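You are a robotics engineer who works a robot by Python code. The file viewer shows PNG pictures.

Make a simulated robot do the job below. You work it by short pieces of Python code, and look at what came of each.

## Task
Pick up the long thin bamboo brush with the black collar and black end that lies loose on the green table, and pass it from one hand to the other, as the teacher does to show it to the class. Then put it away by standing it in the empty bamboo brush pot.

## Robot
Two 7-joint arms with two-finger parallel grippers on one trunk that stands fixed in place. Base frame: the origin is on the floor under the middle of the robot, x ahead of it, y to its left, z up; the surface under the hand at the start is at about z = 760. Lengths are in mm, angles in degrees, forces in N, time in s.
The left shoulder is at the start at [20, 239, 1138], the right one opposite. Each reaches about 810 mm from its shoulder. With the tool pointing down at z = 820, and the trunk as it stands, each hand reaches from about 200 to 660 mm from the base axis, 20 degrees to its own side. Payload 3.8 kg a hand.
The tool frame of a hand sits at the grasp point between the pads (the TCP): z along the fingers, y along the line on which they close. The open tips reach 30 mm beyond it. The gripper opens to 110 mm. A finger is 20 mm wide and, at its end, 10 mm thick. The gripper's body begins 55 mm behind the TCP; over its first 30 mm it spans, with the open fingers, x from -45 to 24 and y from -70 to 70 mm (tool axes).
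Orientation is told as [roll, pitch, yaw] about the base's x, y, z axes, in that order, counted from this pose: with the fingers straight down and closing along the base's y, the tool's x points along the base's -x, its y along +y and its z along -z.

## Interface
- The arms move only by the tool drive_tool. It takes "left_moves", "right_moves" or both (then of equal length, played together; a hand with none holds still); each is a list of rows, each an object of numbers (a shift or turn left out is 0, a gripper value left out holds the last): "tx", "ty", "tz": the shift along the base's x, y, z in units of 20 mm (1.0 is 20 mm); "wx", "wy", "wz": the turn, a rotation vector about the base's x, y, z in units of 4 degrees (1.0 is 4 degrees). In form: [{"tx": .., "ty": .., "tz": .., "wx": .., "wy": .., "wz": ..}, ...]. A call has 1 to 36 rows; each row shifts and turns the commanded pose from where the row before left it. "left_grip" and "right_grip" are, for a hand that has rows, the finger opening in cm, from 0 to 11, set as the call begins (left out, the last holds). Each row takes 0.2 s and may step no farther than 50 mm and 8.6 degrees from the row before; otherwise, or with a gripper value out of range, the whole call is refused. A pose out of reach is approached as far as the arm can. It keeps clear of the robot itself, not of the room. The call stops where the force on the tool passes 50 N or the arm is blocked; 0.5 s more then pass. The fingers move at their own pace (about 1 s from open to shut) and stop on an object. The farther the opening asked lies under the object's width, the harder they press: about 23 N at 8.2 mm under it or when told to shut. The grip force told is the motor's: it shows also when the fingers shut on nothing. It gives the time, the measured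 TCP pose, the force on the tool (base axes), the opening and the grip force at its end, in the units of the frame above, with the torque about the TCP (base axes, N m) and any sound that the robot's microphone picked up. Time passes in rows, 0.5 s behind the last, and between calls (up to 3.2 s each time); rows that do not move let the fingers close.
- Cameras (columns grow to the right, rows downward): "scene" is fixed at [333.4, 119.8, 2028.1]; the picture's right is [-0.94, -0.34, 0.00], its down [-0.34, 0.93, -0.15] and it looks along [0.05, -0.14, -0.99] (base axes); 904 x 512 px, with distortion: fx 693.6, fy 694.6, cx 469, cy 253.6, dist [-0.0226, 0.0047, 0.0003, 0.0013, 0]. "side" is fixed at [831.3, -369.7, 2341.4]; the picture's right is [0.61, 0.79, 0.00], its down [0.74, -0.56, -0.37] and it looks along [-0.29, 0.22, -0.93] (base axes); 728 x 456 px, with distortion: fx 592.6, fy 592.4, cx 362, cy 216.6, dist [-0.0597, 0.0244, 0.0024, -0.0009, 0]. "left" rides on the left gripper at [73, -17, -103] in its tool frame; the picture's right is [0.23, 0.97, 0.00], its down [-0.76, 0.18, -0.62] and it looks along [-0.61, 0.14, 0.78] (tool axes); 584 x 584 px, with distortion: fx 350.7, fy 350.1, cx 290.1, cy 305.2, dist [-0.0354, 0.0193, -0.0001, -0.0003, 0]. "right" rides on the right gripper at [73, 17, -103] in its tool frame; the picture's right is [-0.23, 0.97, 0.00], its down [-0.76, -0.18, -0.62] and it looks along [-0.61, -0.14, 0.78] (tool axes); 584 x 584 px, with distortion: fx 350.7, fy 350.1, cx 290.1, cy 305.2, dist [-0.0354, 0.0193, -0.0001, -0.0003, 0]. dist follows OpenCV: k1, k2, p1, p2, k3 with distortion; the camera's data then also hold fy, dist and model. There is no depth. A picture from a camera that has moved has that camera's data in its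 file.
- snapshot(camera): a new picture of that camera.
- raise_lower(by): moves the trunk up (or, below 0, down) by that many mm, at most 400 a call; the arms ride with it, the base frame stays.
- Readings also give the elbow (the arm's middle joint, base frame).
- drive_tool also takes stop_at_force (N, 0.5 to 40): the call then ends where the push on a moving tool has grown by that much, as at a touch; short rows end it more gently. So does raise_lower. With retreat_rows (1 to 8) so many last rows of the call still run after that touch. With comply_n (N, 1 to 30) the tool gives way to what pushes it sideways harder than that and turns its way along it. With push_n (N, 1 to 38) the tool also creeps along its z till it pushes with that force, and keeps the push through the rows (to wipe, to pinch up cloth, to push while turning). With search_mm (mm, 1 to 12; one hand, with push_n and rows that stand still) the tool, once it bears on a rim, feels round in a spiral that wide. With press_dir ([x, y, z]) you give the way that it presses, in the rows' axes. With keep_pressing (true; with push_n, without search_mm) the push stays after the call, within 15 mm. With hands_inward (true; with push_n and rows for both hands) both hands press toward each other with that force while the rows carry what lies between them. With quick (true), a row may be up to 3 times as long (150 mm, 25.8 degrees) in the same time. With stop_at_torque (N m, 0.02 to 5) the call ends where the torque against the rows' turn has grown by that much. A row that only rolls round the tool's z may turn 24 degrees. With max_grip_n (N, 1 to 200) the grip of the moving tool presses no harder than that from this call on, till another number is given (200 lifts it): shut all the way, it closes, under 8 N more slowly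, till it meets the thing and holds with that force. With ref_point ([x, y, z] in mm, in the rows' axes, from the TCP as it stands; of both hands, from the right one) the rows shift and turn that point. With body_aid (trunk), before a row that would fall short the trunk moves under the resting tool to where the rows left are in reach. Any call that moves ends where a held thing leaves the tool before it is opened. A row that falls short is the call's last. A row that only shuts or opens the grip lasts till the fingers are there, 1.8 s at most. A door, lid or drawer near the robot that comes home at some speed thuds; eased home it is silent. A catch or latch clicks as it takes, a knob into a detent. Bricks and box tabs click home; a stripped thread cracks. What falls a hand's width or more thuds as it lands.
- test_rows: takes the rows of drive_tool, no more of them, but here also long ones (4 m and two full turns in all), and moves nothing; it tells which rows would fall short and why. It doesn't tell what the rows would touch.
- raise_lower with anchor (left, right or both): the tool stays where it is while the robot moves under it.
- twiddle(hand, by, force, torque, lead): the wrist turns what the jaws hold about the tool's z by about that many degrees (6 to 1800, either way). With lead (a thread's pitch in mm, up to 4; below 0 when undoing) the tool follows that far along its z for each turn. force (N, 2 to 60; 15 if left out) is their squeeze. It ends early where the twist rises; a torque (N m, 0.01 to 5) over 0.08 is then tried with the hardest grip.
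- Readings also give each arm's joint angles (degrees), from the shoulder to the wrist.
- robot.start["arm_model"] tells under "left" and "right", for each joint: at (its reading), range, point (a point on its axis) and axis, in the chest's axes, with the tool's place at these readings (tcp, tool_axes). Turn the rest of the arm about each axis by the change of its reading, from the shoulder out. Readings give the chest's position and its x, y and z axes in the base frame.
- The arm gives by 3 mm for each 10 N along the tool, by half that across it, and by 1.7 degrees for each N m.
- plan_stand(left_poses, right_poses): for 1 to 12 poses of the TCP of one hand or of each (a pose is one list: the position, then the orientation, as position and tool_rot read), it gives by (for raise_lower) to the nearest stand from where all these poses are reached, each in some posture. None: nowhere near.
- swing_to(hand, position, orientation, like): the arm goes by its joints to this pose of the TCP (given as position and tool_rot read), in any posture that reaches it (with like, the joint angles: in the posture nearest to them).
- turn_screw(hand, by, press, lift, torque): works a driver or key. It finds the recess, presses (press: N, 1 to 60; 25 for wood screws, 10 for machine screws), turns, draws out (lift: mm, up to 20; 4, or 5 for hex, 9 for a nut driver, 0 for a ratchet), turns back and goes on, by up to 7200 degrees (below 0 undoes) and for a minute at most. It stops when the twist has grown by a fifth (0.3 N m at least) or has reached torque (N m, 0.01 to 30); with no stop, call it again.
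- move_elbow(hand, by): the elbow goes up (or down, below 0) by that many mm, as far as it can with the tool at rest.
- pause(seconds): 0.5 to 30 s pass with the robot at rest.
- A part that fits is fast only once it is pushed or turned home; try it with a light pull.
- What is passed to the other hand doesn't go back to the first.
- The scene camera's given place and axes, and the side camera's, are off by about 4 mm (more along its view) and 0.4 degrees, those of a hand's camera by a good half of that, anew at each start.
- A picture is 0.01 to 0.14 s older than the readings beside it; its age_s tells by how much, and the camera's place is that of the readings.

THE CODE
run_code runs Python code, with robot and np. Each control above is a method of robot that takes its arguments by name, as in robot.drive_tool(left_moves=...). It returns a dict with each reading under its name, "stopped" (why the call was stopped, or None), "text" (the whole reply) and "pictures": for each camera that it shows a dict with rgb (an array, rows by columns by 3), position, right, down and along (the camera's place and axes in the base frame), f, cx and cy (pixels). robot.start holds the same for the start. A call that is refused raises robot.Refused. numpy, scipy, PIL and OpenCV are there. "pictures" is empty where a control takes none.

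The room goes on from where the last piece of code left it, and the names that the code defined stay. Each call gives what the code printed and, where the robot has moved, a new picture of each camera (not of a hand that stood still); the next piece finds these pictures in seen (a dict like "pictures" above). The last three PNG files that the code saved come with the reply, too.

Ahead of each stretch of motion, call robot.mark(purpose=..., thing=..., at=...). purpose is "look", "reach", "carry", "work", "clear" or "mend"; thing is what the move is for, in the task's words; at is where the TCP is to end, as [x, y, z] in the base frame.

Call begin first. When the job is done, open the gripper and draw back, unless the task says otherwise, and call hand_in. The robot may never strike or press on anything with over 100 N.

Request:
begin()

```text
The code runs in /workdir/runs/start0.
time_s: 0.0
left_position: [451.0, 181.0, 1084.9]
left_tool_rot: [0.0, 0.0, 0.2]
left_ft_force: [0.1, 0.3, 0.4]
left_ft_torque: [-0.01, 0.04, 0.01]
left_grip_width: 110.0
left_finger_force: 0.1
left_joint angles: [92.1, 36.4, -68.4, 96.6, 94.7, -112.5, 61.6]
left_elbow: [296.1, 407.9, 1159.0]
right_position: [486.0, -293.9, 983.7]
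right_tool_rot: [0.0, -0.1, 0.0]
right_ft_force: [-0.3, -1.1, 0.7]
right_ft_torque: [0.01, -0.01, -0.01]
right_grip_width: 110.1
right_finger_force: 0.1
right_joint angles: [73.9, 47.2, -60.1, 92.6, -100.6, 108.1, -139.1]
right_elbow: [250.2, -459.5, 1086.3]
trunk travel left (down, up): [-234.0, 336.0]
chest position: [-1.4, -0.6, 1137.9]
chest axes: [[1.0, 0.0, 0.0], [0.0, 1.0, 0.0], [0.0, 0.0, 1.0]]
at 0 s; pictures: scene, right, left, side
```

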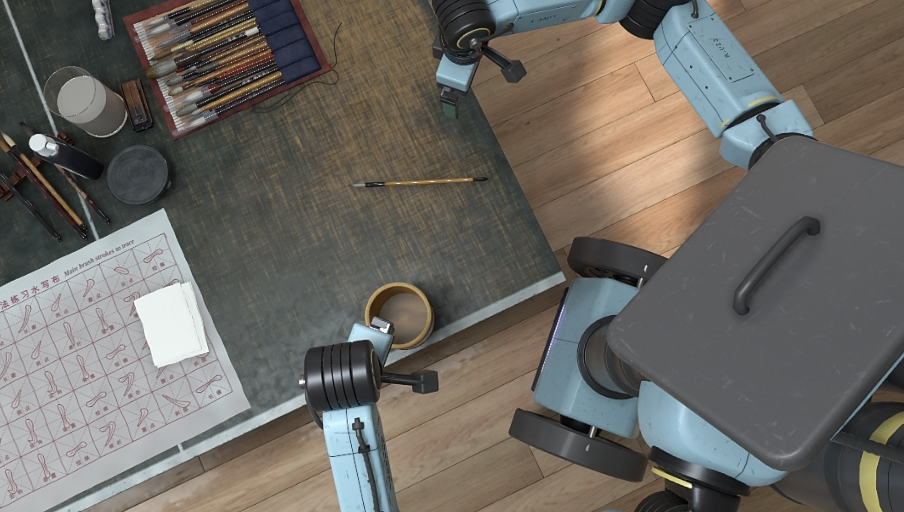

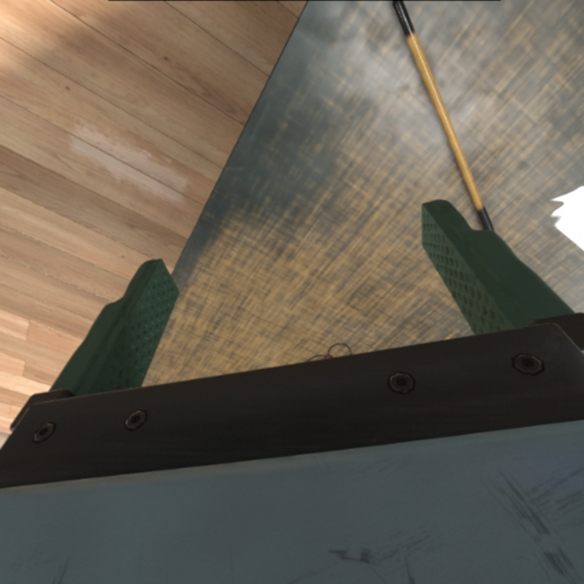

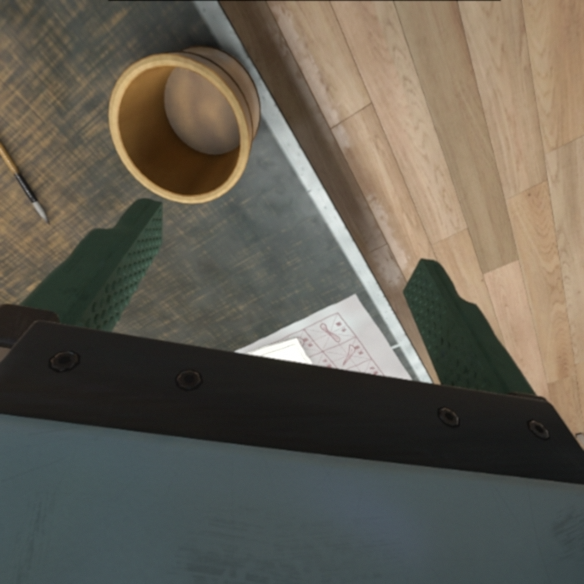

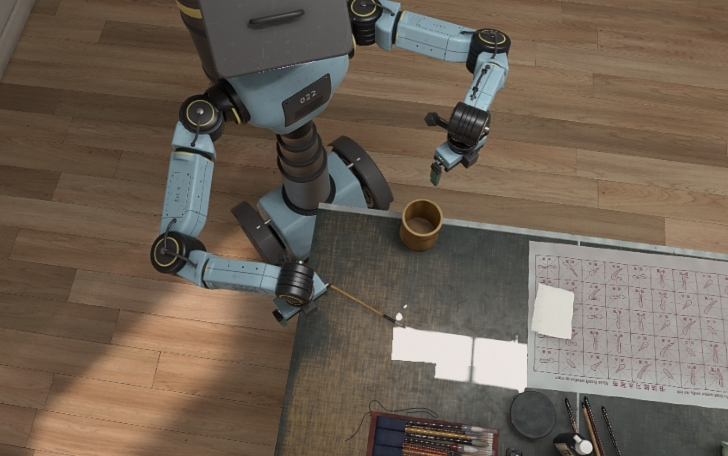

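```python
import cv2, json
from PIL import Image
S=robot.start
print(S.keys())
for k,p in S['pictures'].items():
    print(k,{a:(b if a!='rgb' else b.shape) for a,b in p.items()})
print(S['arm_model'])
def crop(p,x0,y0,x1,y1,s,name):
    im=Image.fromarray(np.asarray(p['rgb']).astype(np.uint8)).crop((x0,y0,x1,y1)).resize(((x1-x0)*s,(y1-y0)*s),Image.BICUBIC); im.save(name)
P=S['pictures']
crop(P['scene'],340,150,500,210,8,'a.png')
crop(P['scene'],350,270,450,360,8,'b.png')
crop(P['side'],310,185,460,340,6,'c.png')
```

```text
dict_keys(['stopped', 'text', 'time_s', 'left_position', 'left_tool_rot', 'left_ft_force', 'left_ft_torque', 'left_grip_width', 'left_finger_force', 'left_joint angles', 'left_elbow', 'right_position', 'right_tool_rot', 'right_ft_force', 'right_ft_torque', 'right_grip_width', 'right_finger_force', 'right_joint angles', 'right_elbow', 'trunk travel left (down, up)', 'chest position', 'chest axes', 'pictures', 'arm_model'])
scene {'position': array([ 333.4,  119.8, 2028.1]), 'right': array([-0.9395, -0.3425,  0.    ]), 'down': array([-0.3388,  0.9295, -0.1459]), 'along': array([ 0.05  , -0.137 , -0.9893]), 'f': 693.6, 'cx': 469.0, 'cy': 253.6, 'fy': 694.6, 'dist': array([-0.0226,  0.0047,  0.0003,  0.0013,  0.    ]), 'model': 'radial', 'age_s': 0.085, 'rgb': (512, 904, 3)}
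right {'position': array([ 413.5, -276.1, 1087.3]), 'right': array([2.271e-01, 9.739e-01, 1.000e-04]), 'down': array([ 0.7612, -0.1776,  0.6237]), 'along': array([ 0.6075, -0.1415, -0.7817]), 'f': 350.7, 'cx': 290.1, 'cy': 305.2, 'fy': 350.1, 'dist': array([-0.0354,  0.0193, -0.0001, -0.0003,  0.    ]), 'model': 'radial', 'age_s': 0.073, 'rgb': (584, 584, 3)}
left {'position': array([ 380.1,  165. , 1187.9]), 'right': array([-0.2286,  0.9735,  0.001 ]), 'down': array([0.7612, 0.1782, 0.6236]), 'along': array([ 0.6069,  0.1433, -0.7818]), 'f': 350.7, 'cx': 290.1, 'cy': 305.2, 'fy': 350.1, 'dist': array([-0.0354,  0.0193, -0.0001, -0.0003,  0.    ]), 'model': 'radial', 'age_s': 0.075, 'rgb': (584, 584, 3)}
side {'position': array([ 831.3, -369.7, 2341.4]), 'right': array([0.6069, 0.7948, 0.    ]), 'down': array([ 0.7388, -0.5642, -0.3686]), 'along': array([-0.2929,  0.2237, -0.9296]), 'f': 592.6, 'cx': 362.0, 'cy': 216.6, 'fy': 592.4, 'dist': array([-0.0597,  0.0244,  0.0024, -0.0009,  0.    ]), 'model': 'radial', 'age_s': 0.085, 'rgb': (456, 728, 3)}
{'left': {'at': [92.15, 36.37, -68.38, 96.63, 94.66, -112.5, 61.61], 'range': [[-66.0, 170.0], [-23.0, 147.0], [-147.0, 147.0], [2.0, 144.0], [-164.0, 164.0], [-115.0, 115.0], [-172.0, 172.0]], 'point': [[20.0, 169.8, 0.0], [20.0, 238.8, 0.0], [97.8, 296.2, 2.9], [295.3, 407.8, 21.2], [362.7, 345.4, 59.9], [451.9, 181.1, 137.4], [451.9, 181.0, 82.4]], 'axis': [[0.0, -1.0, 0.0], [-0.0375, 0.0, 0.9993], [-0.8047, -0.593, -0.0302], [0.2532, -0.2967, -0.9208], [-0.4405, 0.812, -0.3828], [-0.879, -0.4768, 0.0001], [0.0, 0.0002, 1.0]], 'slides': [False, False, False, False, False, False, False], 'tcp': [451.9, 181.0, -52.6], 'tool_axes': [[-1.0, -0.0015, 0.0], [-0.0015, 1.0, -0.0002], [0.0, -0.0002, -1.0]]}, 'right': {'at': [73.92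, 47.17, -60.13, 92.62, -100.58, 108.1, -139.1], 'range': [[-66.0, 170.0], [-23.0, 147.0], [-147.0, 147.0], [2.0, 144.0], [-164.0, 164.0], [-115.0, 115.0], [-172.0, 172.0]], 'point': [[20.0, -169.8, 0.0], [20.0, -238.8, 0.0], [83.2, -309.7, -18.2], [252.8, -457.8, -51.8], [341.5, -419.4, -27.3], [486.9, -293.5, 35.5], [486.9, -293.5, -19.5]], 'axis': [[0.0, -1.0, 0.0], [-0.277, 0.0, -0.9609], [0.6532, -0.7334, -0.1883], [-0.1108, -0.3386, 0.9344], [0.7184, 0.6224, 0.3107], [-0.6547, 0.7559, -0.0002], [0.0001, -0.0001, -1.0]], 'slides': [False, False, False, False, False, False, False], 'tcp': [486.9, -293.5, -154.5], 'tool_axes': [[-1.0, 0.0, -0.0001], [0.0, 1.0, -0.0001], [0.0001, -0.0001, -1.0]]}}
at 0 s; pictures: a.png, b.png, c.png
```

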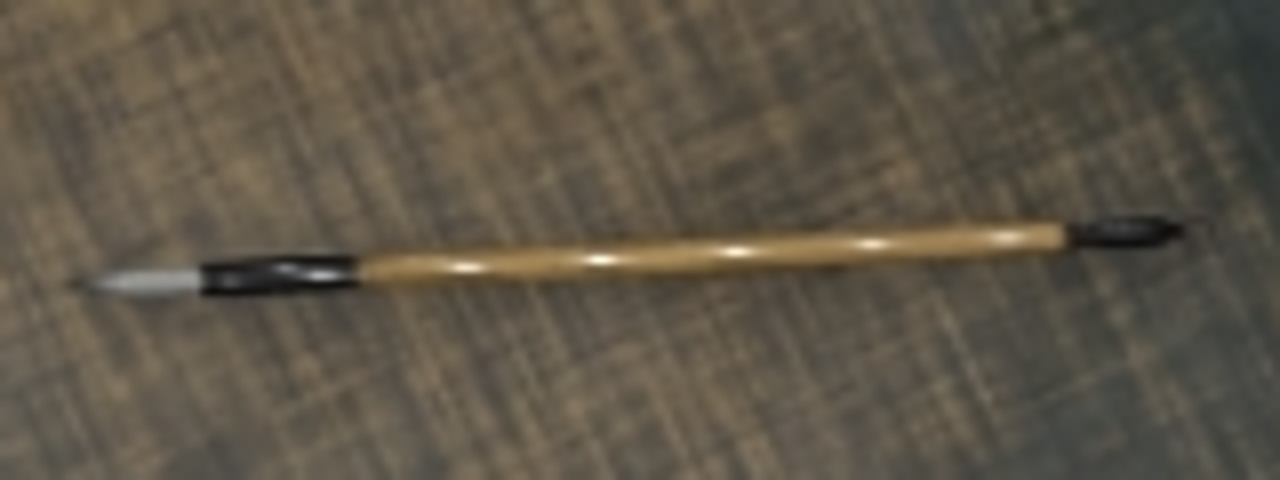

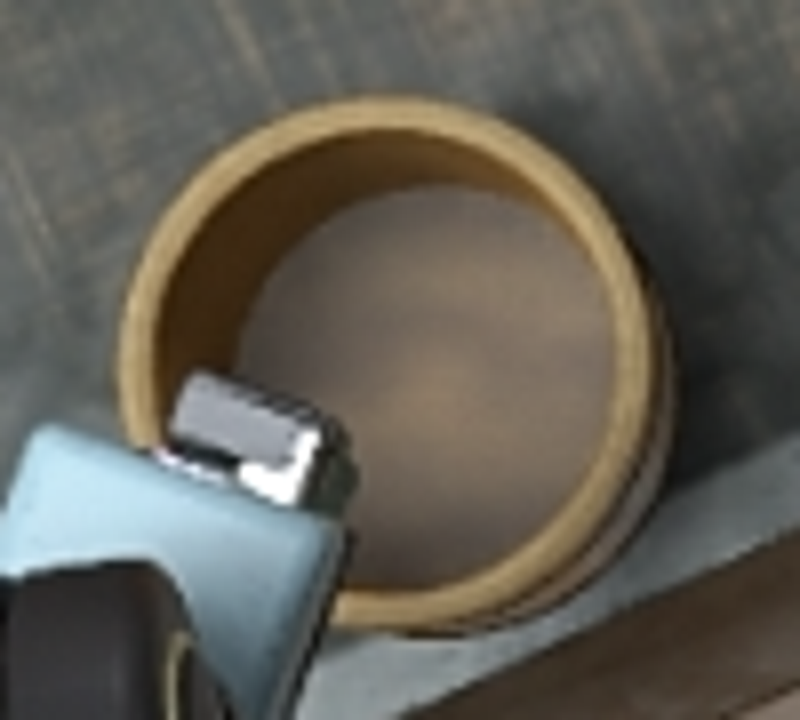

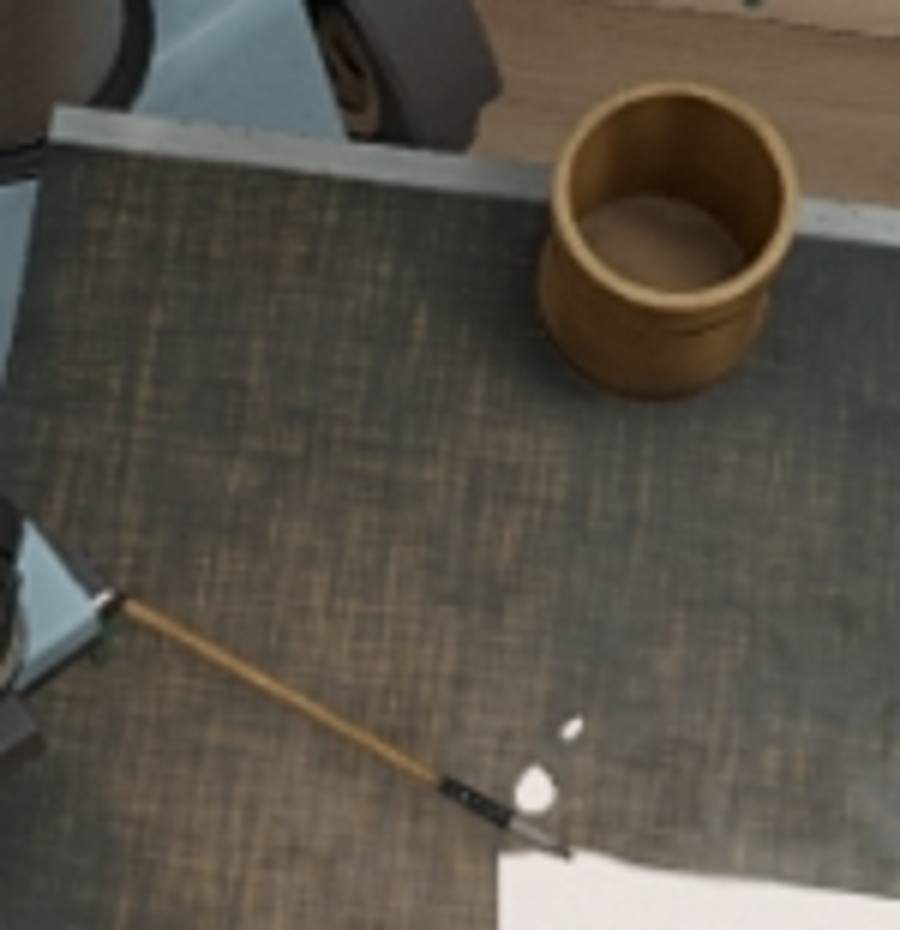

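```python
from scipy.optimize import least_squares
from scipy.spatial.transform import Rotation as Rot
np.set_printoptions(precision=2,suppress=True)
def Kmat(p): return np.array([[p['f'],0,p['cx']],[0,p.get('fy',p['f']),p['cy']],[0,0,1.]])
def Rm(p): return np.array([p['right'],p['down'],p['along']],float)
def ray(p,u,v):
    n=cv2.undistortPoints(np.array([[[u,v]]],float),Kmat(p),np.array(p['dist'],float))[0,0]
    d=Rm(p).T@np.array([n[0],n[1],1]); return np.array(p['position'],float),d/np.linalg.norm(d)
def onz(p,u,v,z):
    o,d=ray(p,u,v); return o+d*(z-o[2])/d[2]
def proj(p,X):
    X=np.atleast_2d(np.array(X,float)); c=(X-p['position'])@Rm(p).T
    return cv2.projectPoints(c,np.zeros(3),np.zeros(3),Kmat(p),np.array(p['dist'],float))[0][:,0]
def tri(obs):
    A=np.zeros((3,3));b=np.zeros(3)
    for p,u,v in obs:
        o,d=ray(p,u,v);M=np.eye(3)-np.outer(d,d);A+=M;b+=M@o
    X=np.linalg.solve(A,b)
    return X,[np.round(proj(p,X)[0]-[u,v],1) for p,u,v in obs]
sc=lambda x,y:(340+x/8-.5,150+y/8-.5)
sd=lambda x,y:(310+x/6-.5,185+y/6-.5)
for n,(x,y) in dict(tip=(70,285),c0=(202,279),c1=(358,272),e0=(1066,236),e1=(1185,230)).items():
    print(n,onz(P['scene'],*sc(x,y),765))
for n,(x,y) in dict(tip=(574,856),c0=(511,821),c1=(443,784),e0=(124,604)).items():
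    print(n,onz(P['side'],*sd(x,y),765))
print('c1',tri([(P['scene'],*sc(358,272)),(P['side'],*sd(443,784)),(P['left'],17.5,174),(P['right'],481,209)]))
print('c0',tri([(P['scene'],*sc(202,279)),(P['side'],*sd(511,821)),(P['left'],35,202)]))
print('e0',tri([(P['scene'],*sc(1066,236)),(P['side'],*sd(124,604)),(P['right'],410,35)]))
crop(P['left'],0,30,290,240,4,'a.png')
crop(P['right'],360,0,540,250,4,'b.png')
```

```text
tip [653.8  -99.22 765.  ]
c0 [ 625.25 -111.12  765.  ]
c1 [ 591.53 -125.16  765.  ]
e0 [ 438.91 -189.88  765.  ]
e1 [ 413.26 -200.76  765.  ]
tip [656.75 -91.36 765.  ]
c0 [ 627.42 -103.86  765.  ]
c1 [ 595.83 -117.67  765.  ]
e0 [ 442.18 -182.1   765.  ]
c1 (array([ 591.93, -123.04,  761.29]), [array([-0.4,  1.5]), array([-2.5,  0.4]), array([2.3, 3.3]), array([1.5, 0.2])])
c0 (array([ 624.29, -108.39,  764.36]), [array([-0. ,  1.6]), array([-2. ,  0.2]), array([1.8, 3.6])])
e0 (array([ 439.02, -187.33,  761.99]), [array([-0.6,  1.7]), array([-2.1,  0.5]), array([3.8, 3.3])])
at 0 s; pictures: a.png, b.png
```

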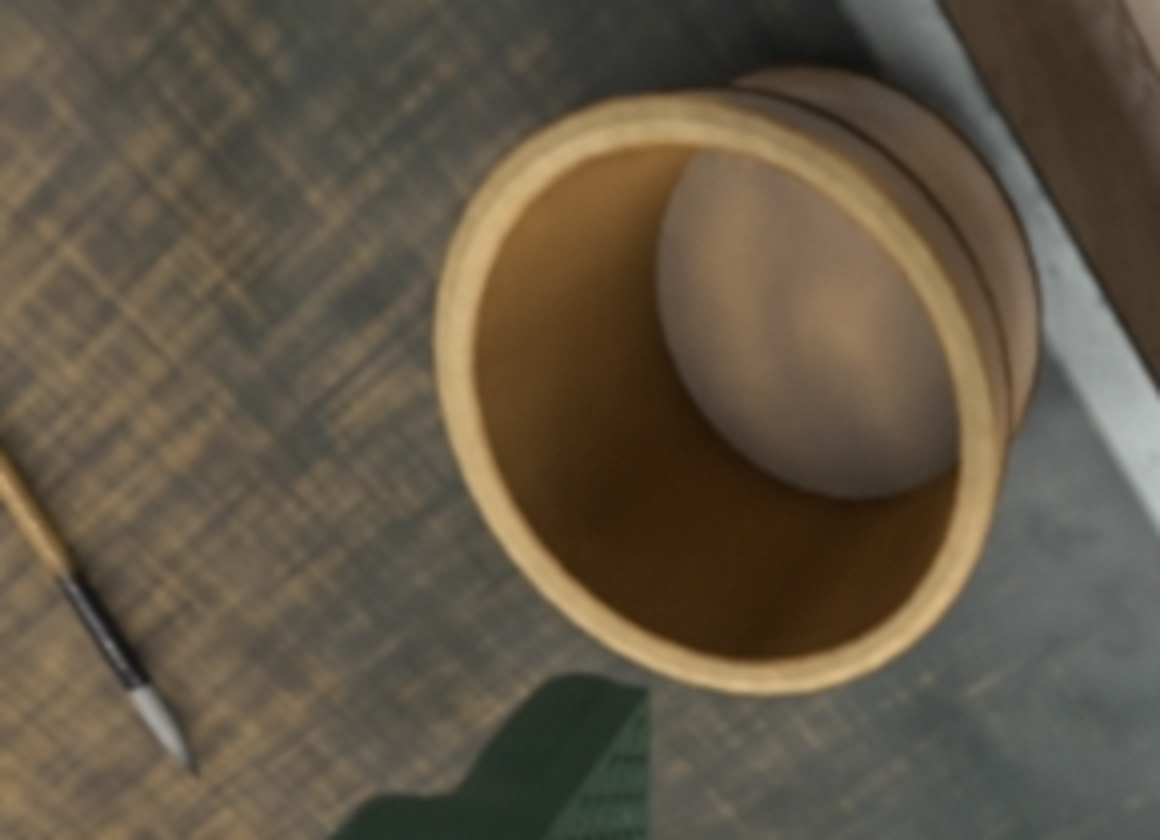

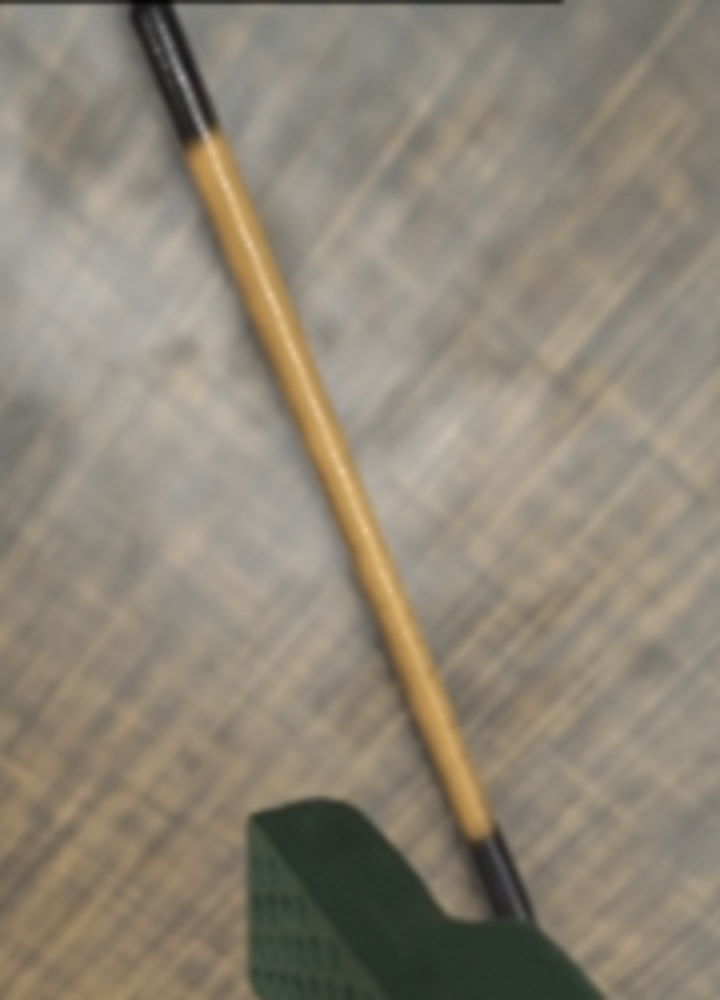

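```python
lf=lambda x,y:(x/4-.5,30+y/4-.5)
sb=lambda x,y:(350+x/8-.5,270+y/8-.5)
outer={'left':[lf(*q) for q in [(434,340),(470,203),(560,121),(680,91),(800,127),(900,205),(975,320),(1007,450),(978,580),(900,660),(780,694),(640,660),(540,582),(465,470)]],
'scene':[sb(*q) for q in [(118,370),(160,218),(270,122),(390,95),(520,132),(615,230),(653,370),(610,505),(500,602),(390,629)]],
'side':[sd(*q) for q in [(552,195),(590,116),(675,82),(760,114),(799,195),(765,275),(675,311),(590,277)]]}
inner={'left':[lf(*q) for q in [(474,350),(510,220),(590,158),(690,143),(800,180),(900,270),(958,410),(945,540),(880,625),(770,660),(650,625),(560,555),(495,455)]],
'scene':[sb(*q) for q in [(156,370),(200,225),(290,151),(390,128),(510,165),(585,245),(614,370),(575,490),(490,565),(390,592)]],
'side':[sd(*q) for q in [(568,195),(602,127),(675,97),(750,126),(783,195),(752,264),(675,294),(600,265)]]}
def res(x):
    r=[]
    for ring,R in ((outer,x[3]),(inner,x[4])):
        for k,pts in ring.items():
            for u,v in pts:
                X=onz(P[k],u,v,x[2]); r.append((np.hypot(*(X[:2]-x[:2]))-R)*(1 if k=='left' else .4))
    return r
s=least_squares(res,[480,100,880,55,48]);print(s.x,np.std(s.fun))
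def fitc(k,pts,z):
    X=np.array([onz(P[k],u,v,z) for u,v in pts])
    s=least_squares(lambda x:np.hypot(X[:,0]-x[0],X[:,1]-x[1])-x[2],[*X[:,:2].mean(0),50]);return s.x,np.std(s.fun)
for z in (880,890,900,910):
    print(z,[fitc(k,outer[k],z) for k in outer])
floor=[lf(*q) for q in [(700,152),(668,205),(657,270),(668,350),(710,425),(780,480),(860,498),(930,482)]]
for z in (765,770,775,780,790): print(z,fitc('left',floor,z))
base=[lf(*q) for q in [(740,80),(810,66),(890,88),(970,150),(1025,240),(1040,320),(1030,400)]]
for z in (755,760,765): print(z,fitc('left',base,z))
```

```text
[465.1   97.49 891.68  54.51  46.88] 1.4980926460378192
880 [(array([467.97,  94.63,  56.64]), np.float64(0.5685237105426968)), (array([467.61,  96.95,  55.15]), np.float64(0.29004796772855596)), (array([468.68, 108.2 ,  54.38]), np.float64(0.7545239555816572))]
890 [(array([465.11,  96.92,  54.8 ]), np.float64(0.5500591535260404)), (array([466.44,  97.15,  54.67]), np.float64(0.28752163755062493)), (array([471.16, 104.93,  54.01]), np.float64(0.7493609341256379))]
900 [(array([462.26,  99.2 ,  52.96]), np.float64(0.5315945965093859)), (array([465.27,  97.35,  54.19]), np.float64(0.28499530737268775)), (array([473.64, 101.66,  53.63]), np.float64(0.7441979126696394))]
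910 [(array([459.41, 101.49,  51.12]), np.float64(0.5131300394927386)), (array([464.1 ,  97.54,  53.71]), np.float64(0.28246897719474373)), (array([476.12,  98.39,  53.26]), np.float64(0.7390348912136264))]
765 (array([465.32,  95.39,  47.19]), np.float64(0.2213497156840821))
770 (array([464.31,  96.21,  46.63]), np.float64(0.21873267009783937))
775 (array([463.31,  97.04,  46.07]), np.float64(0.21611562451159438))
780 (array([462.3 ,  97.86,  45.51]), np.float64(0.21349857892536184))
790 (array([460.28,  99.5 ,  44.4 ]), np.float64(0.20826448775287437))
755 (array([468.15,  93.57,  56.5 ]), np.float64(0.18240116682614477))
760 (array([467.13,  94.4 ,  55.85]), np.float64(0.18029443124257777))
765 (array([466.12,  95.22,  55.19]), np.float64(0.1781876956589809))
at 0 s; pictures: none, as the robot has not moved
```

```python
R0=np.diag([-1.,1,-1])
def rpy2R(r): return Rot.from_euler('xyz',r,degrees=True).as_matrix()@R0
def R2rpy(R): return Rot.from_matrix(R@R0.T).as_euler('xyz',degrees=True)
def Rxz(x,z):
    z=np.array(z,float);z/=np.linalg.norm(z);x=np.array(x,float);x-=z*(x@z);x/=np.linalg.norm(x);return np.c_[x,np.cross(z,x),z]
def dirv(az,el): 
    a,e=np.radians([az,el]);return np.array([np.cos(a)*np.cos(e),np.sin(a)*np.cos(e),np.sin(e)])
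def rows_from(poses):
    out=[]
    for (p0,Ra),(p1,Rb) in zip(poses[:-1],poses[1:]):
        d=(np.array(p1)-p0)/20;w=Rot.from_matrix(Rb@Ra.T).as_rotvec(degrees=True)/4
        out.append(dict(zip(['tx','ty','tz','wx','wy','wz'],map(float,[*d,*w]))))
    return out
def ease(n,a=.25):
    t=np.linspace(0,1,1001);v=np.minimum(1,np.minimum(t,1-t)/a);s=np.cumsum(v);s=(s-s[0])/(s[-1]-s[0]);return np.interp(np.linspace(0,1,n+1),t,s)
def bez(pts,s):
    q=[np.array(p,float) for p in pts]
    while len(q)>1:q=[a*(1-s)+b*s for a,b in zip(q[:-1],q[1:])]
    return q[0]
def path(pts,Ra,Rb,n,r0=0,r1=1):
    w=Rot.from_matrix(Rb@Ra.T).as_rotvec()
    return [(bez(pts,s),Rot.from_rotvec(w*np.clip((s-r0)/(r1-r0),0,1)).as_matrix()@Ra) for s in ease(n)]
def mx(rows): return max(20*np.linalg.norm([r['tx'],r['ty'],r['tz']]) for r in rows),max(4*np.linalg.norm([r['wx'],r['wy'],r['wz']]) for r in rows)
def pose(r,h): return np.array(r[h+'_position'],float),rpy2R(r[h+'_tool_rot'])
AM=S['arm_model'];CH=np.array(S['chest position'])
def fk(h,q):
    m=AM[h];R=np.eye(3);t=np.zeros(3);pts=[]
    for i in range(7):
        a=np.array(m['axis'][i]);a/=np.linalg.norm(a);p=np.array(m['point'][i]);pts.append(R@p+t+CH)
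        Ri=Rot.from_rotvec(a*np.radians(q[i]-m['at'][i])).as_matrix()
        t=t+R@(p-Ri@p);R=R@Ri
    return R@m['tcp']+t+CH,R@np.array(m['tool_axes']).T,pts
def ik(h,p,R,q0):
    rg=np.array(AM[h]['range'])
    def f(q):
        a,b,_=fk(h,q);return np.r_[a-p,5*Rot.from_matrix(b@R.T).as_rotvec(degrees=True),.05*(q-q0)]
    s=least_squares(f,np.clip(q0,rg[:,0]+1.01,rg[:,1]-1.01),bounds=(rg[:,0]+1,rg[:,1]-1));return s.x,np.linalg.norm(s.fun[:6])
def sim(h,poses,q,every=3):
    for i,(p,R) in enumerate(poses):
        q,e=ik(h,p,R,np.array(q,float))
        if i%every==0 or i==len(poses)-1: print(i,np.round(q),round(e,1),np.round(fk(h,q)[2][3]))
    return q
pR,RR=pose(S,'right');pL,RL=pose(S,'left')
G=np.array([491.6,-165.3,790]);RG=rpy2R([0,0,22.9])
q=sim('right',path([pR,G+[0,0,120],G],RR,RG,10),S['right_joint angles'],5)
for az,el in((35,0),(50,0),(60,-30),(70,-45)):
    print('R',az,el)
    z=dirv(az,el);RH=Rxz([0,0,-1],z)
    H=np.array([490,-50,1010])-27*z
    sim('right',path([G,G+[0,0,120],H],RG,RH,18,.1),q,6)
    print(robot.test_rows(right_moves=rows_from([(pR,RR),(G,RG)]+path([G,G+[0,0,120],H],RG,RH,18,.1)[1:]))['text'])
for az,el in((-60,0),(-70,-15),(-80,-20)):
    print('L',az,el)
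    RH=Rxz([0,0,1],dirv(az,el));H=np.array([490,-50,1100])
    pp=path([pL,H-90*dirv(az,el)],RL,RH,24)+[(H,RH),(np.array([465,97,1100]),RH),(np.array([465,97,945]),RH)]
    sim('left',pp,S['left_joint angles'],6)
    print(robot.test_rows(left_moves=rows_from(pp))['text'])
```

```text
0 [  74.   47.  -60.   93. -101.  108. -139.] 0.0 [ 252. -458. 1086.]
5 [  68.   36.  -67.   91. -108.  100. -141.] 0.0 [ 280. -406. 1045.]
10 [  61.   30.  -73.   83. -115.   88. -153.] 0.0 [ 279. -375. 1002.]
R 35 0
0 [  61.   30.  -73.   83. -115.   88. -153.] 0.0 [ 279. -375. 1002.]
6 [  60.   39.  -68.  102. -120.   81. -147.] 0.0 [ 256. -422. 1014.]
12 [  46.   48.  -58.  126. -154.   52. -134.] 0.0 [ 198. -463.  987.]
18 [  15.   20.  -27.  128. -163.   39. -169.] 0.0 [ 121. -336.  847.]
every row is in reach
R 50 0
0 [  61.   30.  -73.   83. -115.   88. -153.] 0.0 [ 279. -375. 1002.]
6 [  60.   40.  -67.  101. -117.   79. -151.] 0.0 [ 254. -424. 1014.]
12 [  46.   51.  -56.  121. -134.   41. -152.] 0.0 [ 190. -475.  996.]
18 [  34.   44.  -48.  121. -150.   17. -154.] 0.0 [ 174. -449.  947.]
every row is in reach
R 60 -30
0 [  61.   30.  -73.   83. -115.   88. -153.] 0.0 [ 279. -375. 1002.]
6 [  62.   37.  -68.   97. -113.   85. -155.] 0.0 [ 266. -411. 1019.]
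12 [  59.   45.  -58.  113. -111.   64. -168.] 0.0 [ 237. -451. 1027.]
18 [  80.   51.  -82.  116. -103.   34. -171.] 0.0 [ 244. -470. 1103.]
every row is in reach
R 70 -45
0 [  61.   30.  -73.   83. -115.   88. -153.] 0.0 [ 279. -375. 1002.]
6 [  63.   35.  -69.   94. -112.   87. -158.] 0.0 [ 273. -403. 1023.]
12 [  93.   45.  -96.  107.  -90.   54. -171.] 8.8 [ 268. -445. 1149.]
18 [ 107.   43. -107.  114.  -90.   35. -171.] 40.2 [ 267. -437. 1204.]
right hand would fall short: row 13, 14, 15, 16, 17, 18, 19 (row 13: joint 7 at its end (1 is at the shoulder); short by 10.0 mm and 3.0 degrees; another posture of the arm reaches the last pose; with body_aid the robot looks for a place from which the rows are in reach)
L -60 0
0 [  92.   36.  -68.   97.   95. -112.   62.] 0.0 [ 294.  407. 1159.]
6 [  88.   37.  -63.   92.  104. -105.   76.] 0.0 [ 292.  411. 1141.]
12 [ 74.  43. -55.  98. 116. -77. 103.] 0.0 [ 267.  440. 1087.]
18 [ 61.  49. -55. 117. 104. -33. 142.] 0.0 [ 229.  464. 1040.]
24 [ 30.  20. -23. 126.  60. -50. 171.] 0.0 [198. 337. 887.]
27 [ 10.  19. -11. 111.  87. -48. 126.] 0.1 [100. 339. 841.]
every row is in reach
L -70 -15
0 [  92.   36.  -68.   97.   95. -112.   62.] 0.0 [ 294.  407. 1159.]
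6 [  90.   35.  -65.   91.  103. -108.   76.] 0.0 [ 297.  403. 1149.]
12 [ 81.  38. -58.  92. 114. -88. 106.] 0.0 [ 287.  418. 1113.]
18 [ 72.  43. -55. 107. 110. -54. 142.] 0.0 [ 262.  442. 1075.]
24 [ 86.  49. -79. 115. 100. -24. 171.] 0.2 [ 253.  462. 1127.]
27 [ 60.  55. -78. 108. 132. -19. 114.] 0.1 [ 201.  486. 1039.]
every row is in reach
L -80 -20
0 [  92.   36.  -68.   97.   95. -112.   62.] 0.0 [ 294.  407. 1159.]
6 [  90.   34.  -65.   89.  103. -109.   75.] 0.0 [ 300.  397. 1152.]
12 [ 84.  34. -59.  86. 115. -94. 102.] 0.0 [ 299.  399. 1125.]
18 [ 76.  38. -56.  96. 116. -66. 133.] 0.0 [ 283.  418. 1089.]
24 [ 73.  40. -57. 104. 110. -49. 153.] 0.0 [ 275.  426. 1078.]
27 [ 47.  48. -54. 102. 116. -44. 123.] 0.0 [202. 460. 989.]
every row is in reach
at 0 s; pictures: scene, side
```

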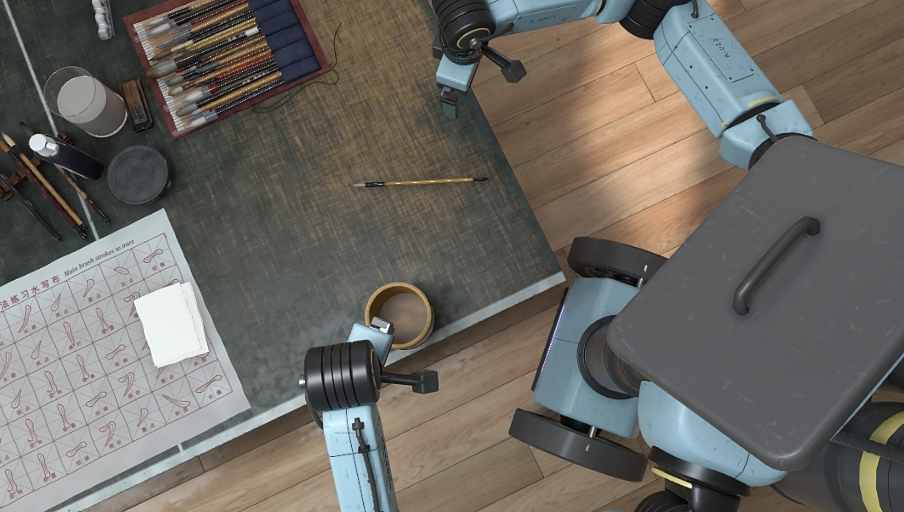

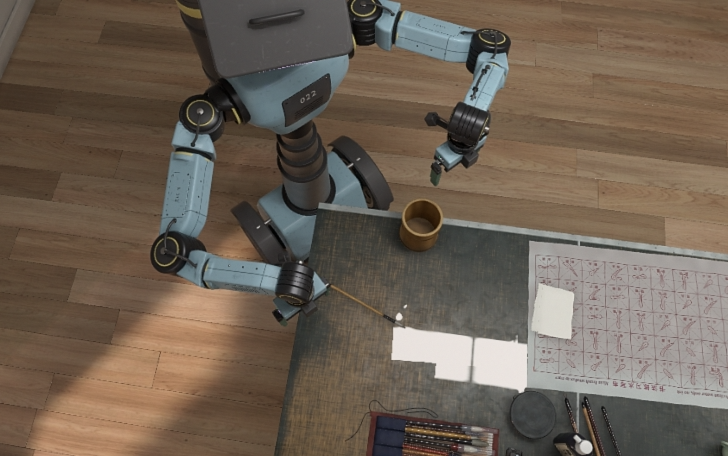

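```python
def show(r):
    print(r['text'])
A=np.array([491.6,-165.3,825])
pp=path([pR,A+[0,0,90],A],RR,RG,9,0,.85)
rows=rows_from(pp);print(mx(rows))
robot.mark(purpose='reach',thing='long thin bamboo brush',at=[491.6,-165.3,790])
r=robot.drive_tool(right_moves=rows,right_grip=3.6);show(r)
```

```text
(np.float64(36.748028801891614), np.float64(3.991322949938487))
time_s: 2.3
left_position: [451.0, 181.0, 1084.9]
left_tool_rot: [0.0, 0.0, 0.2]
left_ft_force: [-1.2, -0.4, -0.3]
left_ft_torque: [-0.04, -0.02, 0.01]
left_grip_width: 110.0
left_finger_force: 0.1
left_joint angles: [92.2, 36.4, -68.4, 96.6, 94.7, -112.5, 61.6]
left_elbow: [296.1, 407.9, 1159.0]
right_position: [491.9, -163.0, 822.8]
right_tool_rot: [0.2, -0.1, 22.9]
right_ft_force: [0.4, 0.7, -0.1]
right_ft_torque: [0.0, -0.01, -0.01]
right_grip_width: 35.7
right_finger_force: 0.1
right_joint angles: [67.8, 31.7, -78.7, 86.1, -108.5, 87.9, -150.1]
right_elbow: [291.6, -381.4, 1032.5]
right joints allow a turn about the tool's z of: [340.0, -20.0]
trunk travel left (down, up): [-234.0, 336.0]
chest position: [-1.4, -0.6, 1137.6]
chest axes: [[1.0, 0.0, 0.0], [0.0, 1.0, 0.0], [0.0, 0.0, 1.0]]
at 2 s; pictures: scene, right, side
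```

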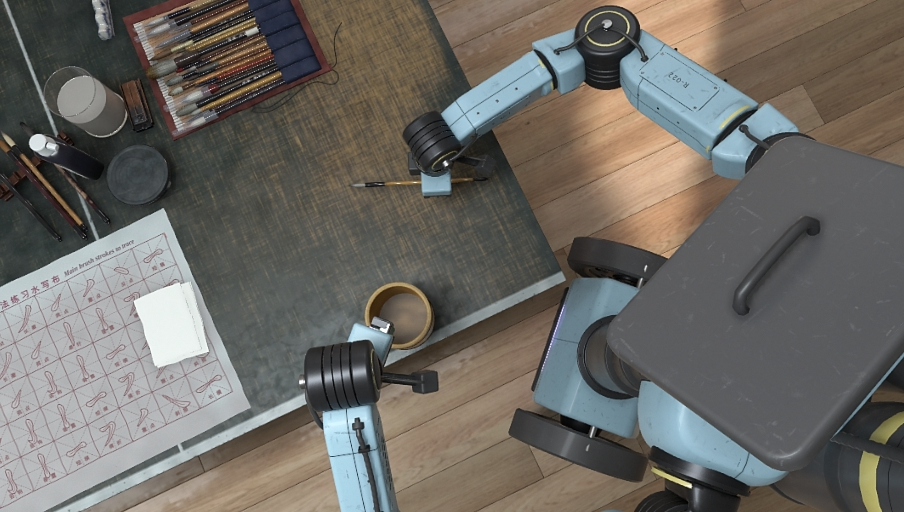

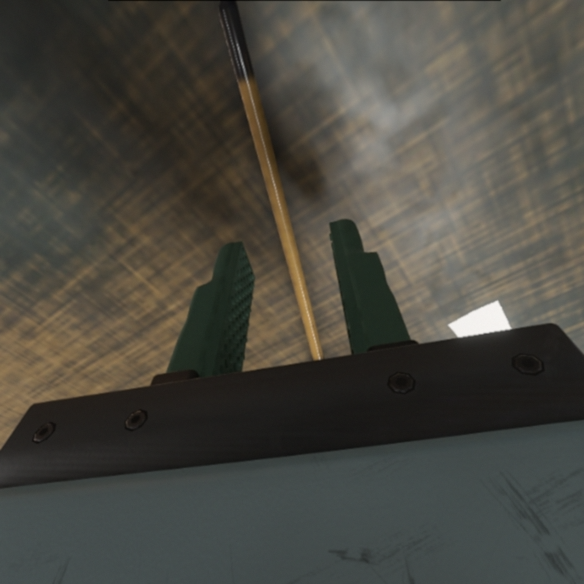

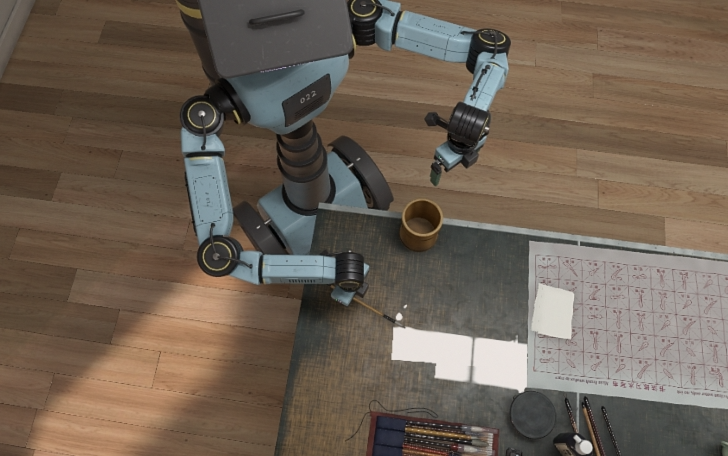

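```python
sn=robot.snapshot(camera='right');print(sn['text'])
p1=sn['pictures']['right'];print({k:v for k,v in p1.items() if k!='rgb'})
print(tri([(P['right'],360+204/4-.5,138/4-.5),(p1,245.5,79)]))
im=p1['rgb'].astype(float)
crop(p1,190,0,400,380,3,'a.png')
# table height by texture matching between both right-hand views
def ortho(p,z,x0=440,x1=560,y0=-260,y1=-80,s=.5):
    xs,ys=np.meshgrid(np.arange(x0,x1,s),np.arange(y0,y1,s));uv=proj(p,np.c_[xs.ravel(),ys.ravel(),np.full(xs.size,z)]).astype(np.float32)
    g=cv2.remap(p['rgb'].astype(np.float32),uv[:,0].reshape(xs.shape),uv[:,1].reshape(xs.shape),cv2.INTER_LINEAR)[...,0]
    return cv2.GaussianBlur(g,(0,0),1.5)-cv2.GaussianBlur(g,(0,0),8)
for z in range(752,768,2):
    o=[]
    for box in ((460,540,-280,-215),(430,490,-120,-70)):
        a=ortho(P['right'],z,*box);b=ortho(p1,z,*box)
        sh,c=cv2.phaseCorrelate(a,b,cv2.createHanningWindow(a.shape[::-1],cv2.CV_32F));o.append((np.array(sh)*.5,round(c,2)))
    print(z,o)
```

```text
taken
{'position': array([ 417.5, -176.1,  926.3]), 'right': array([-0.17,  0.99,  0.  ]), 'down': array([0.77, 0.13, 0.62]), 'along': array([ 0.61,  0.11, -0.78]), 'f': 350.7, 'cx': 290.1, 'cy': 305.2, 'fy': 350.1, 'dist': array([-0.04,  0.02, -0.  , -0.  ,  0.  ]), 'model': 'radial', 'age_s': 0.076}
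(array([ 435.61, -190.24,  764.13]), [array([-0. , -0.2]), array([-0. ,  0.6])])
752 [(array([ 0.67, -2.8 ]), 0.52), (array([ 0.22, -0.66]), 0.51)]
754 [(array([ 0.36, -1.82]), 0.76), (array([ 0.08, -0.41]), 0.66)]
756 [(array([ 0.09, -0.65]), 1.0), (array([-0.03, -0.26]), 0.76)]
758 [(array([-0.11,  0.16]), 0.87), (array([-0.21, -0.3 ]), 0.73)]
760 [(array([-0.43,  0.87]), 0.49), (array([-0.43, -0.2 ]), 0.7)]
762 [(array([-0.73,  2.2 ]), 0.41), (array([-0.57, -0.22]), 0.61)]
764 [(array([-1.65,  3.16]), 0.86), (array([-0.97, -0.03]), 0.85)]
766 [(array([-2.14,  4.19]), 0.8), (array([-1.33,  0.1 ]), 0.76)]
at 2 s; pictures: a.png
```

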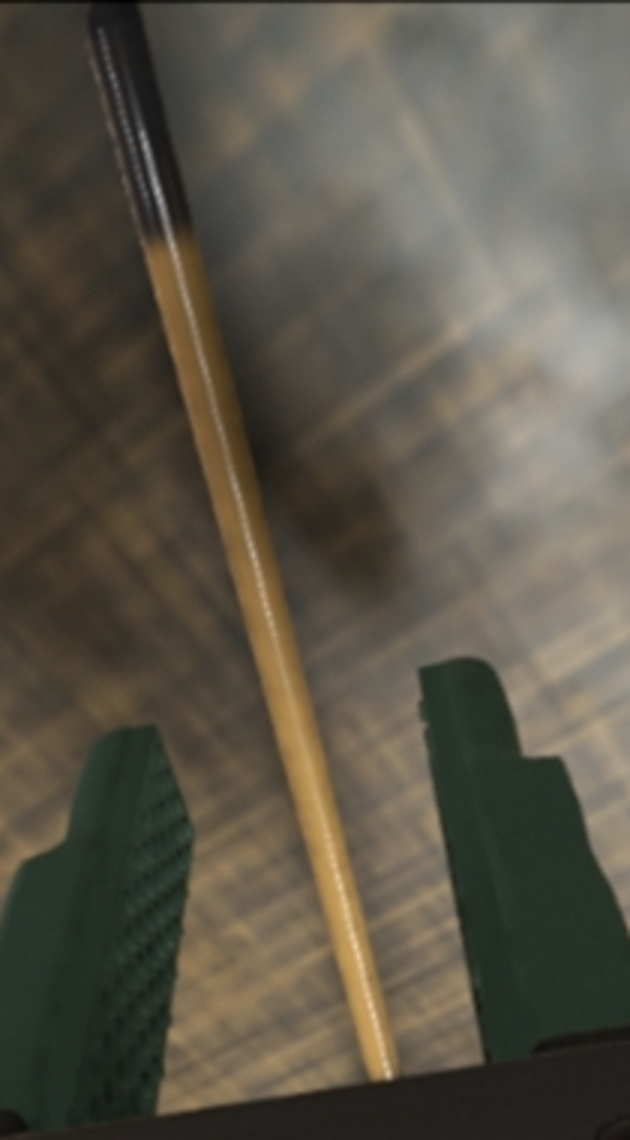

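```python
pc,Rc=pose(r,'right')
for y in (-17.85,17.85):
    for x in (10,-10): print(x,y,proj(p1,pc+Rc@[x,y,30]))
cr=lambda x,y:(190+x/3-.5,y/3-.5)
print(cr(157,726),cr(195,830),cr(418,667))
for y in (-55,55):
    for x in (10,-10): print(x,y,proj(P['right'],pR+RR@[x,y,30]))
for l,rr in (((143,247),(198,234)),((233,580),(280,569)),((367,1078),(401,1072))):
    a=onz(p1,*cr(*l),762.5);b=onz(p1,*cr(*rr),762.5);m=(a+b)/2
    print(m,np.linalg.norm(a-b),Rc.T@(m-pc))
```

```text
10 -17.85 [[243.41 237.77]]
-10 -17.85 [[256.81 276.13]]
10 17.85 [[326.9  220.02]]
-10 17.85 [[334.3  260.98]]
(241.83333333333334, 241.5) (254.5, 276.1666666666667) (328.83333333333337, 221.83333333333334)
10 -55 [[160.53 253.21]]
-10 -55 [[179.49 289.22]]
10 55 [[418.03 197.95]]
-10 55 [[418.46 242.04]]
[ 435.79 -190.07  762.5 ] 7.541290806276827 [62.33 -3.31 60.18]
[ 478.74 -172.27  762.5 ] 7.697364655131403 [15.84 -3.63 60.26]
[ 588.05 -127.17  762.5 ] 7.854744508675923 [-102.41   -4.62   60.46]
at 2 s; pictures: none, as the robot has not moved
```

```python
RG=rpy2R([0,0,22.45])
T=np.array([493.2,-166.3,793])
pp=path([pc,T+[0,0,12],T],Rc,RG,4)
robot.mark(purpose='reach',thing='long thin bamboo brush',at=[493.2,-166.3,788.5])
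r=robot.drive_tool(right_moves=rows_from(pp),right_grip=2.6);print(r['right_position'],r['right_tool_rot'],r['right_ft_force'],r['stopped'])
pc,Rc=pose(r,'right')
n=int(np.ceil(pc[2]-786.5))
rows=[dict(tx=(T[0]-pc[0])/20/3 if i<3 else 0,ty=(T[1]-pc[1])/20/3 if i<3 else 0,tz=-(pc[2]-786.5)/n/20) for i in range(n)]
r=robot.drive_tool(right_moves=rows,stop_at_force=2.5);show(r)
```

```text
[494.3, -167.3, 794.3] [-0.3, 0.0, 22.3] [-0.8, -0.8, -0.8] None
time_s: 5.4
left_position: [450.9, 181.0, 1084.9]
left_tool_rot: [0.0, 0.0, 0.2]
left_ft_force: [0.9, 0.4, -0.3]
left_ft_torque: [-0.02, -0.01, 0.01]
left_grip_width: 110.0
left_finger_force: 0.1
left_joint angles: [92.2, 36.4, -68.4, 96.6, 94.7, -112.5, 61.6]
left_elbow: [296.1, 407.9, 1159.0]
right_position: [493.3, -167.0, 789.6]
right_tool_rot: [-0.3, -0.1, 22.4]
right_ft_force: [-0.3, 0.3, 0.9]
right_ft_torque: [-0.01, 0.06, 0.01]
right_grip_width: 25.5
right_finger_force: 0.1
right_joint angles: [65.3, 30.9, -80.3, 83.2, -110.8, 84.4, -150.8]
right_elbow: [288.7, -379.1, 1019.3]
right joints allow a turn about the tool's z of: [350.0, -20.0]
trunk travel left (down, up): [-234.0, 336.0]
chest position: [-1.5, -0.6, 1137.6]
chest axes: [[1.0, 0.0, 0.0001], [0.0, 1.0, 0.0], [-0.0001, 0.0, 1.0]]
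stopped in row 7 (right hand): the force on the tool changed by as much as was asked; the commanded pose now lies on the row's line, as far along as the tool got
at 5 s; pictures: scene, right, side
```

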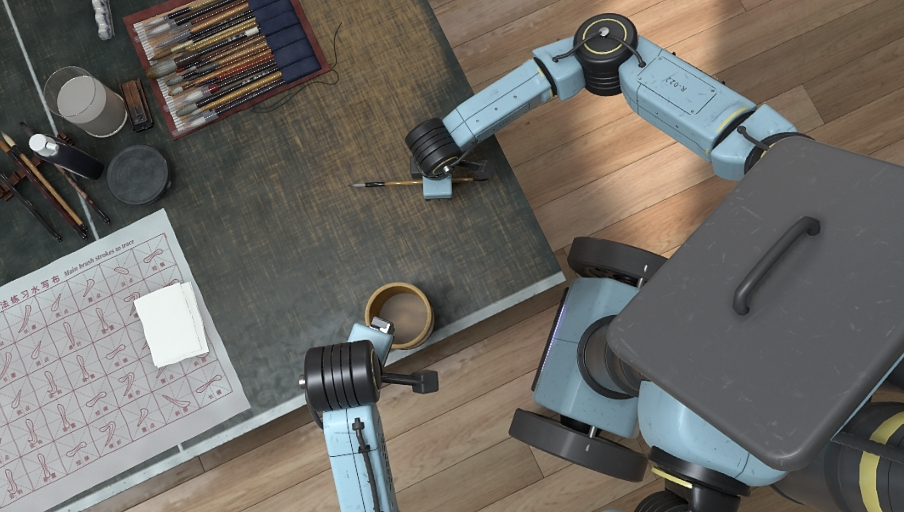

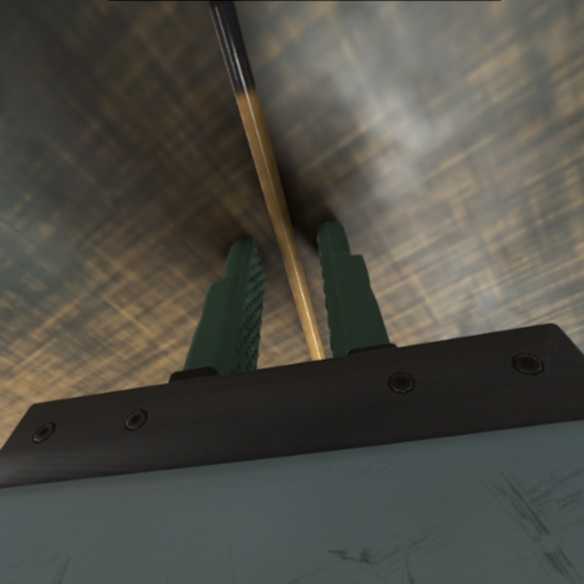

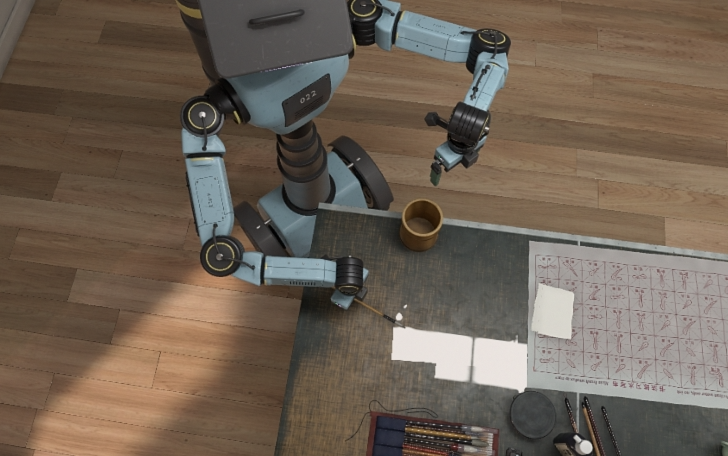

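```python
p2=seen['right']
robot.mark(purpose='reach',thing='long thin bamboo brush',at=[493.3,-167,790])
r=robot.drive_tool(right_moves=[dict(tz=.02)]+[{}]*3,right_grip=0,max_grip_n=18);show(r)
```

```text
time_s: 7.0
left_position: [451.0, 181.0, 1084.9]
left_tool_rot: [0.0, 0.0, 0.2]
left_ft_force: [0.4, 0.4, -0.2]
left_mean force: [-0.13, 0.03, -0.01]
left_ft_torque: [-0.02, 0.0, 0.01]
left_grip_width: 110.0
left_finger_force: 0.0
left_joint angles: [92.2, 36.4, -68.4, 96.6, 94.7, -112.5, 61.6]
left_elbow: [296.1, 407.9, 1159.0]
right_position: [492.5, -167.2, 790.1]
right_tool_rot: [-0.3, 0.0, 22.4]
right_ft_force: [0.5, 0.8, 0.2]
right_mean force: [0.0, -0.46, 0.32]
right_ft_torque: [0.01, 0.0, 0.0]
right_grip_width: 5.8
right_finger_force: 19.9
right_joint angles: [65.4, 30.9, -80.3, 83.0, -110.7, 84.4, -151.0]
right_elbow: [287.4, -378.8, 1022.0]
right joints allow a turn about the tool's z of: [350.0, -20.0]
trunk travel left (down, up): [-234.0, 336.0]
chest position: [-1.4, -0.6, 1137.6]
chest axes: [[1.0, 0.0, 0.0], [0.0, 1.0, 0.0], [0.0, 0.0, 1.0]]
at 7 s; pictures: scene, right, side
```

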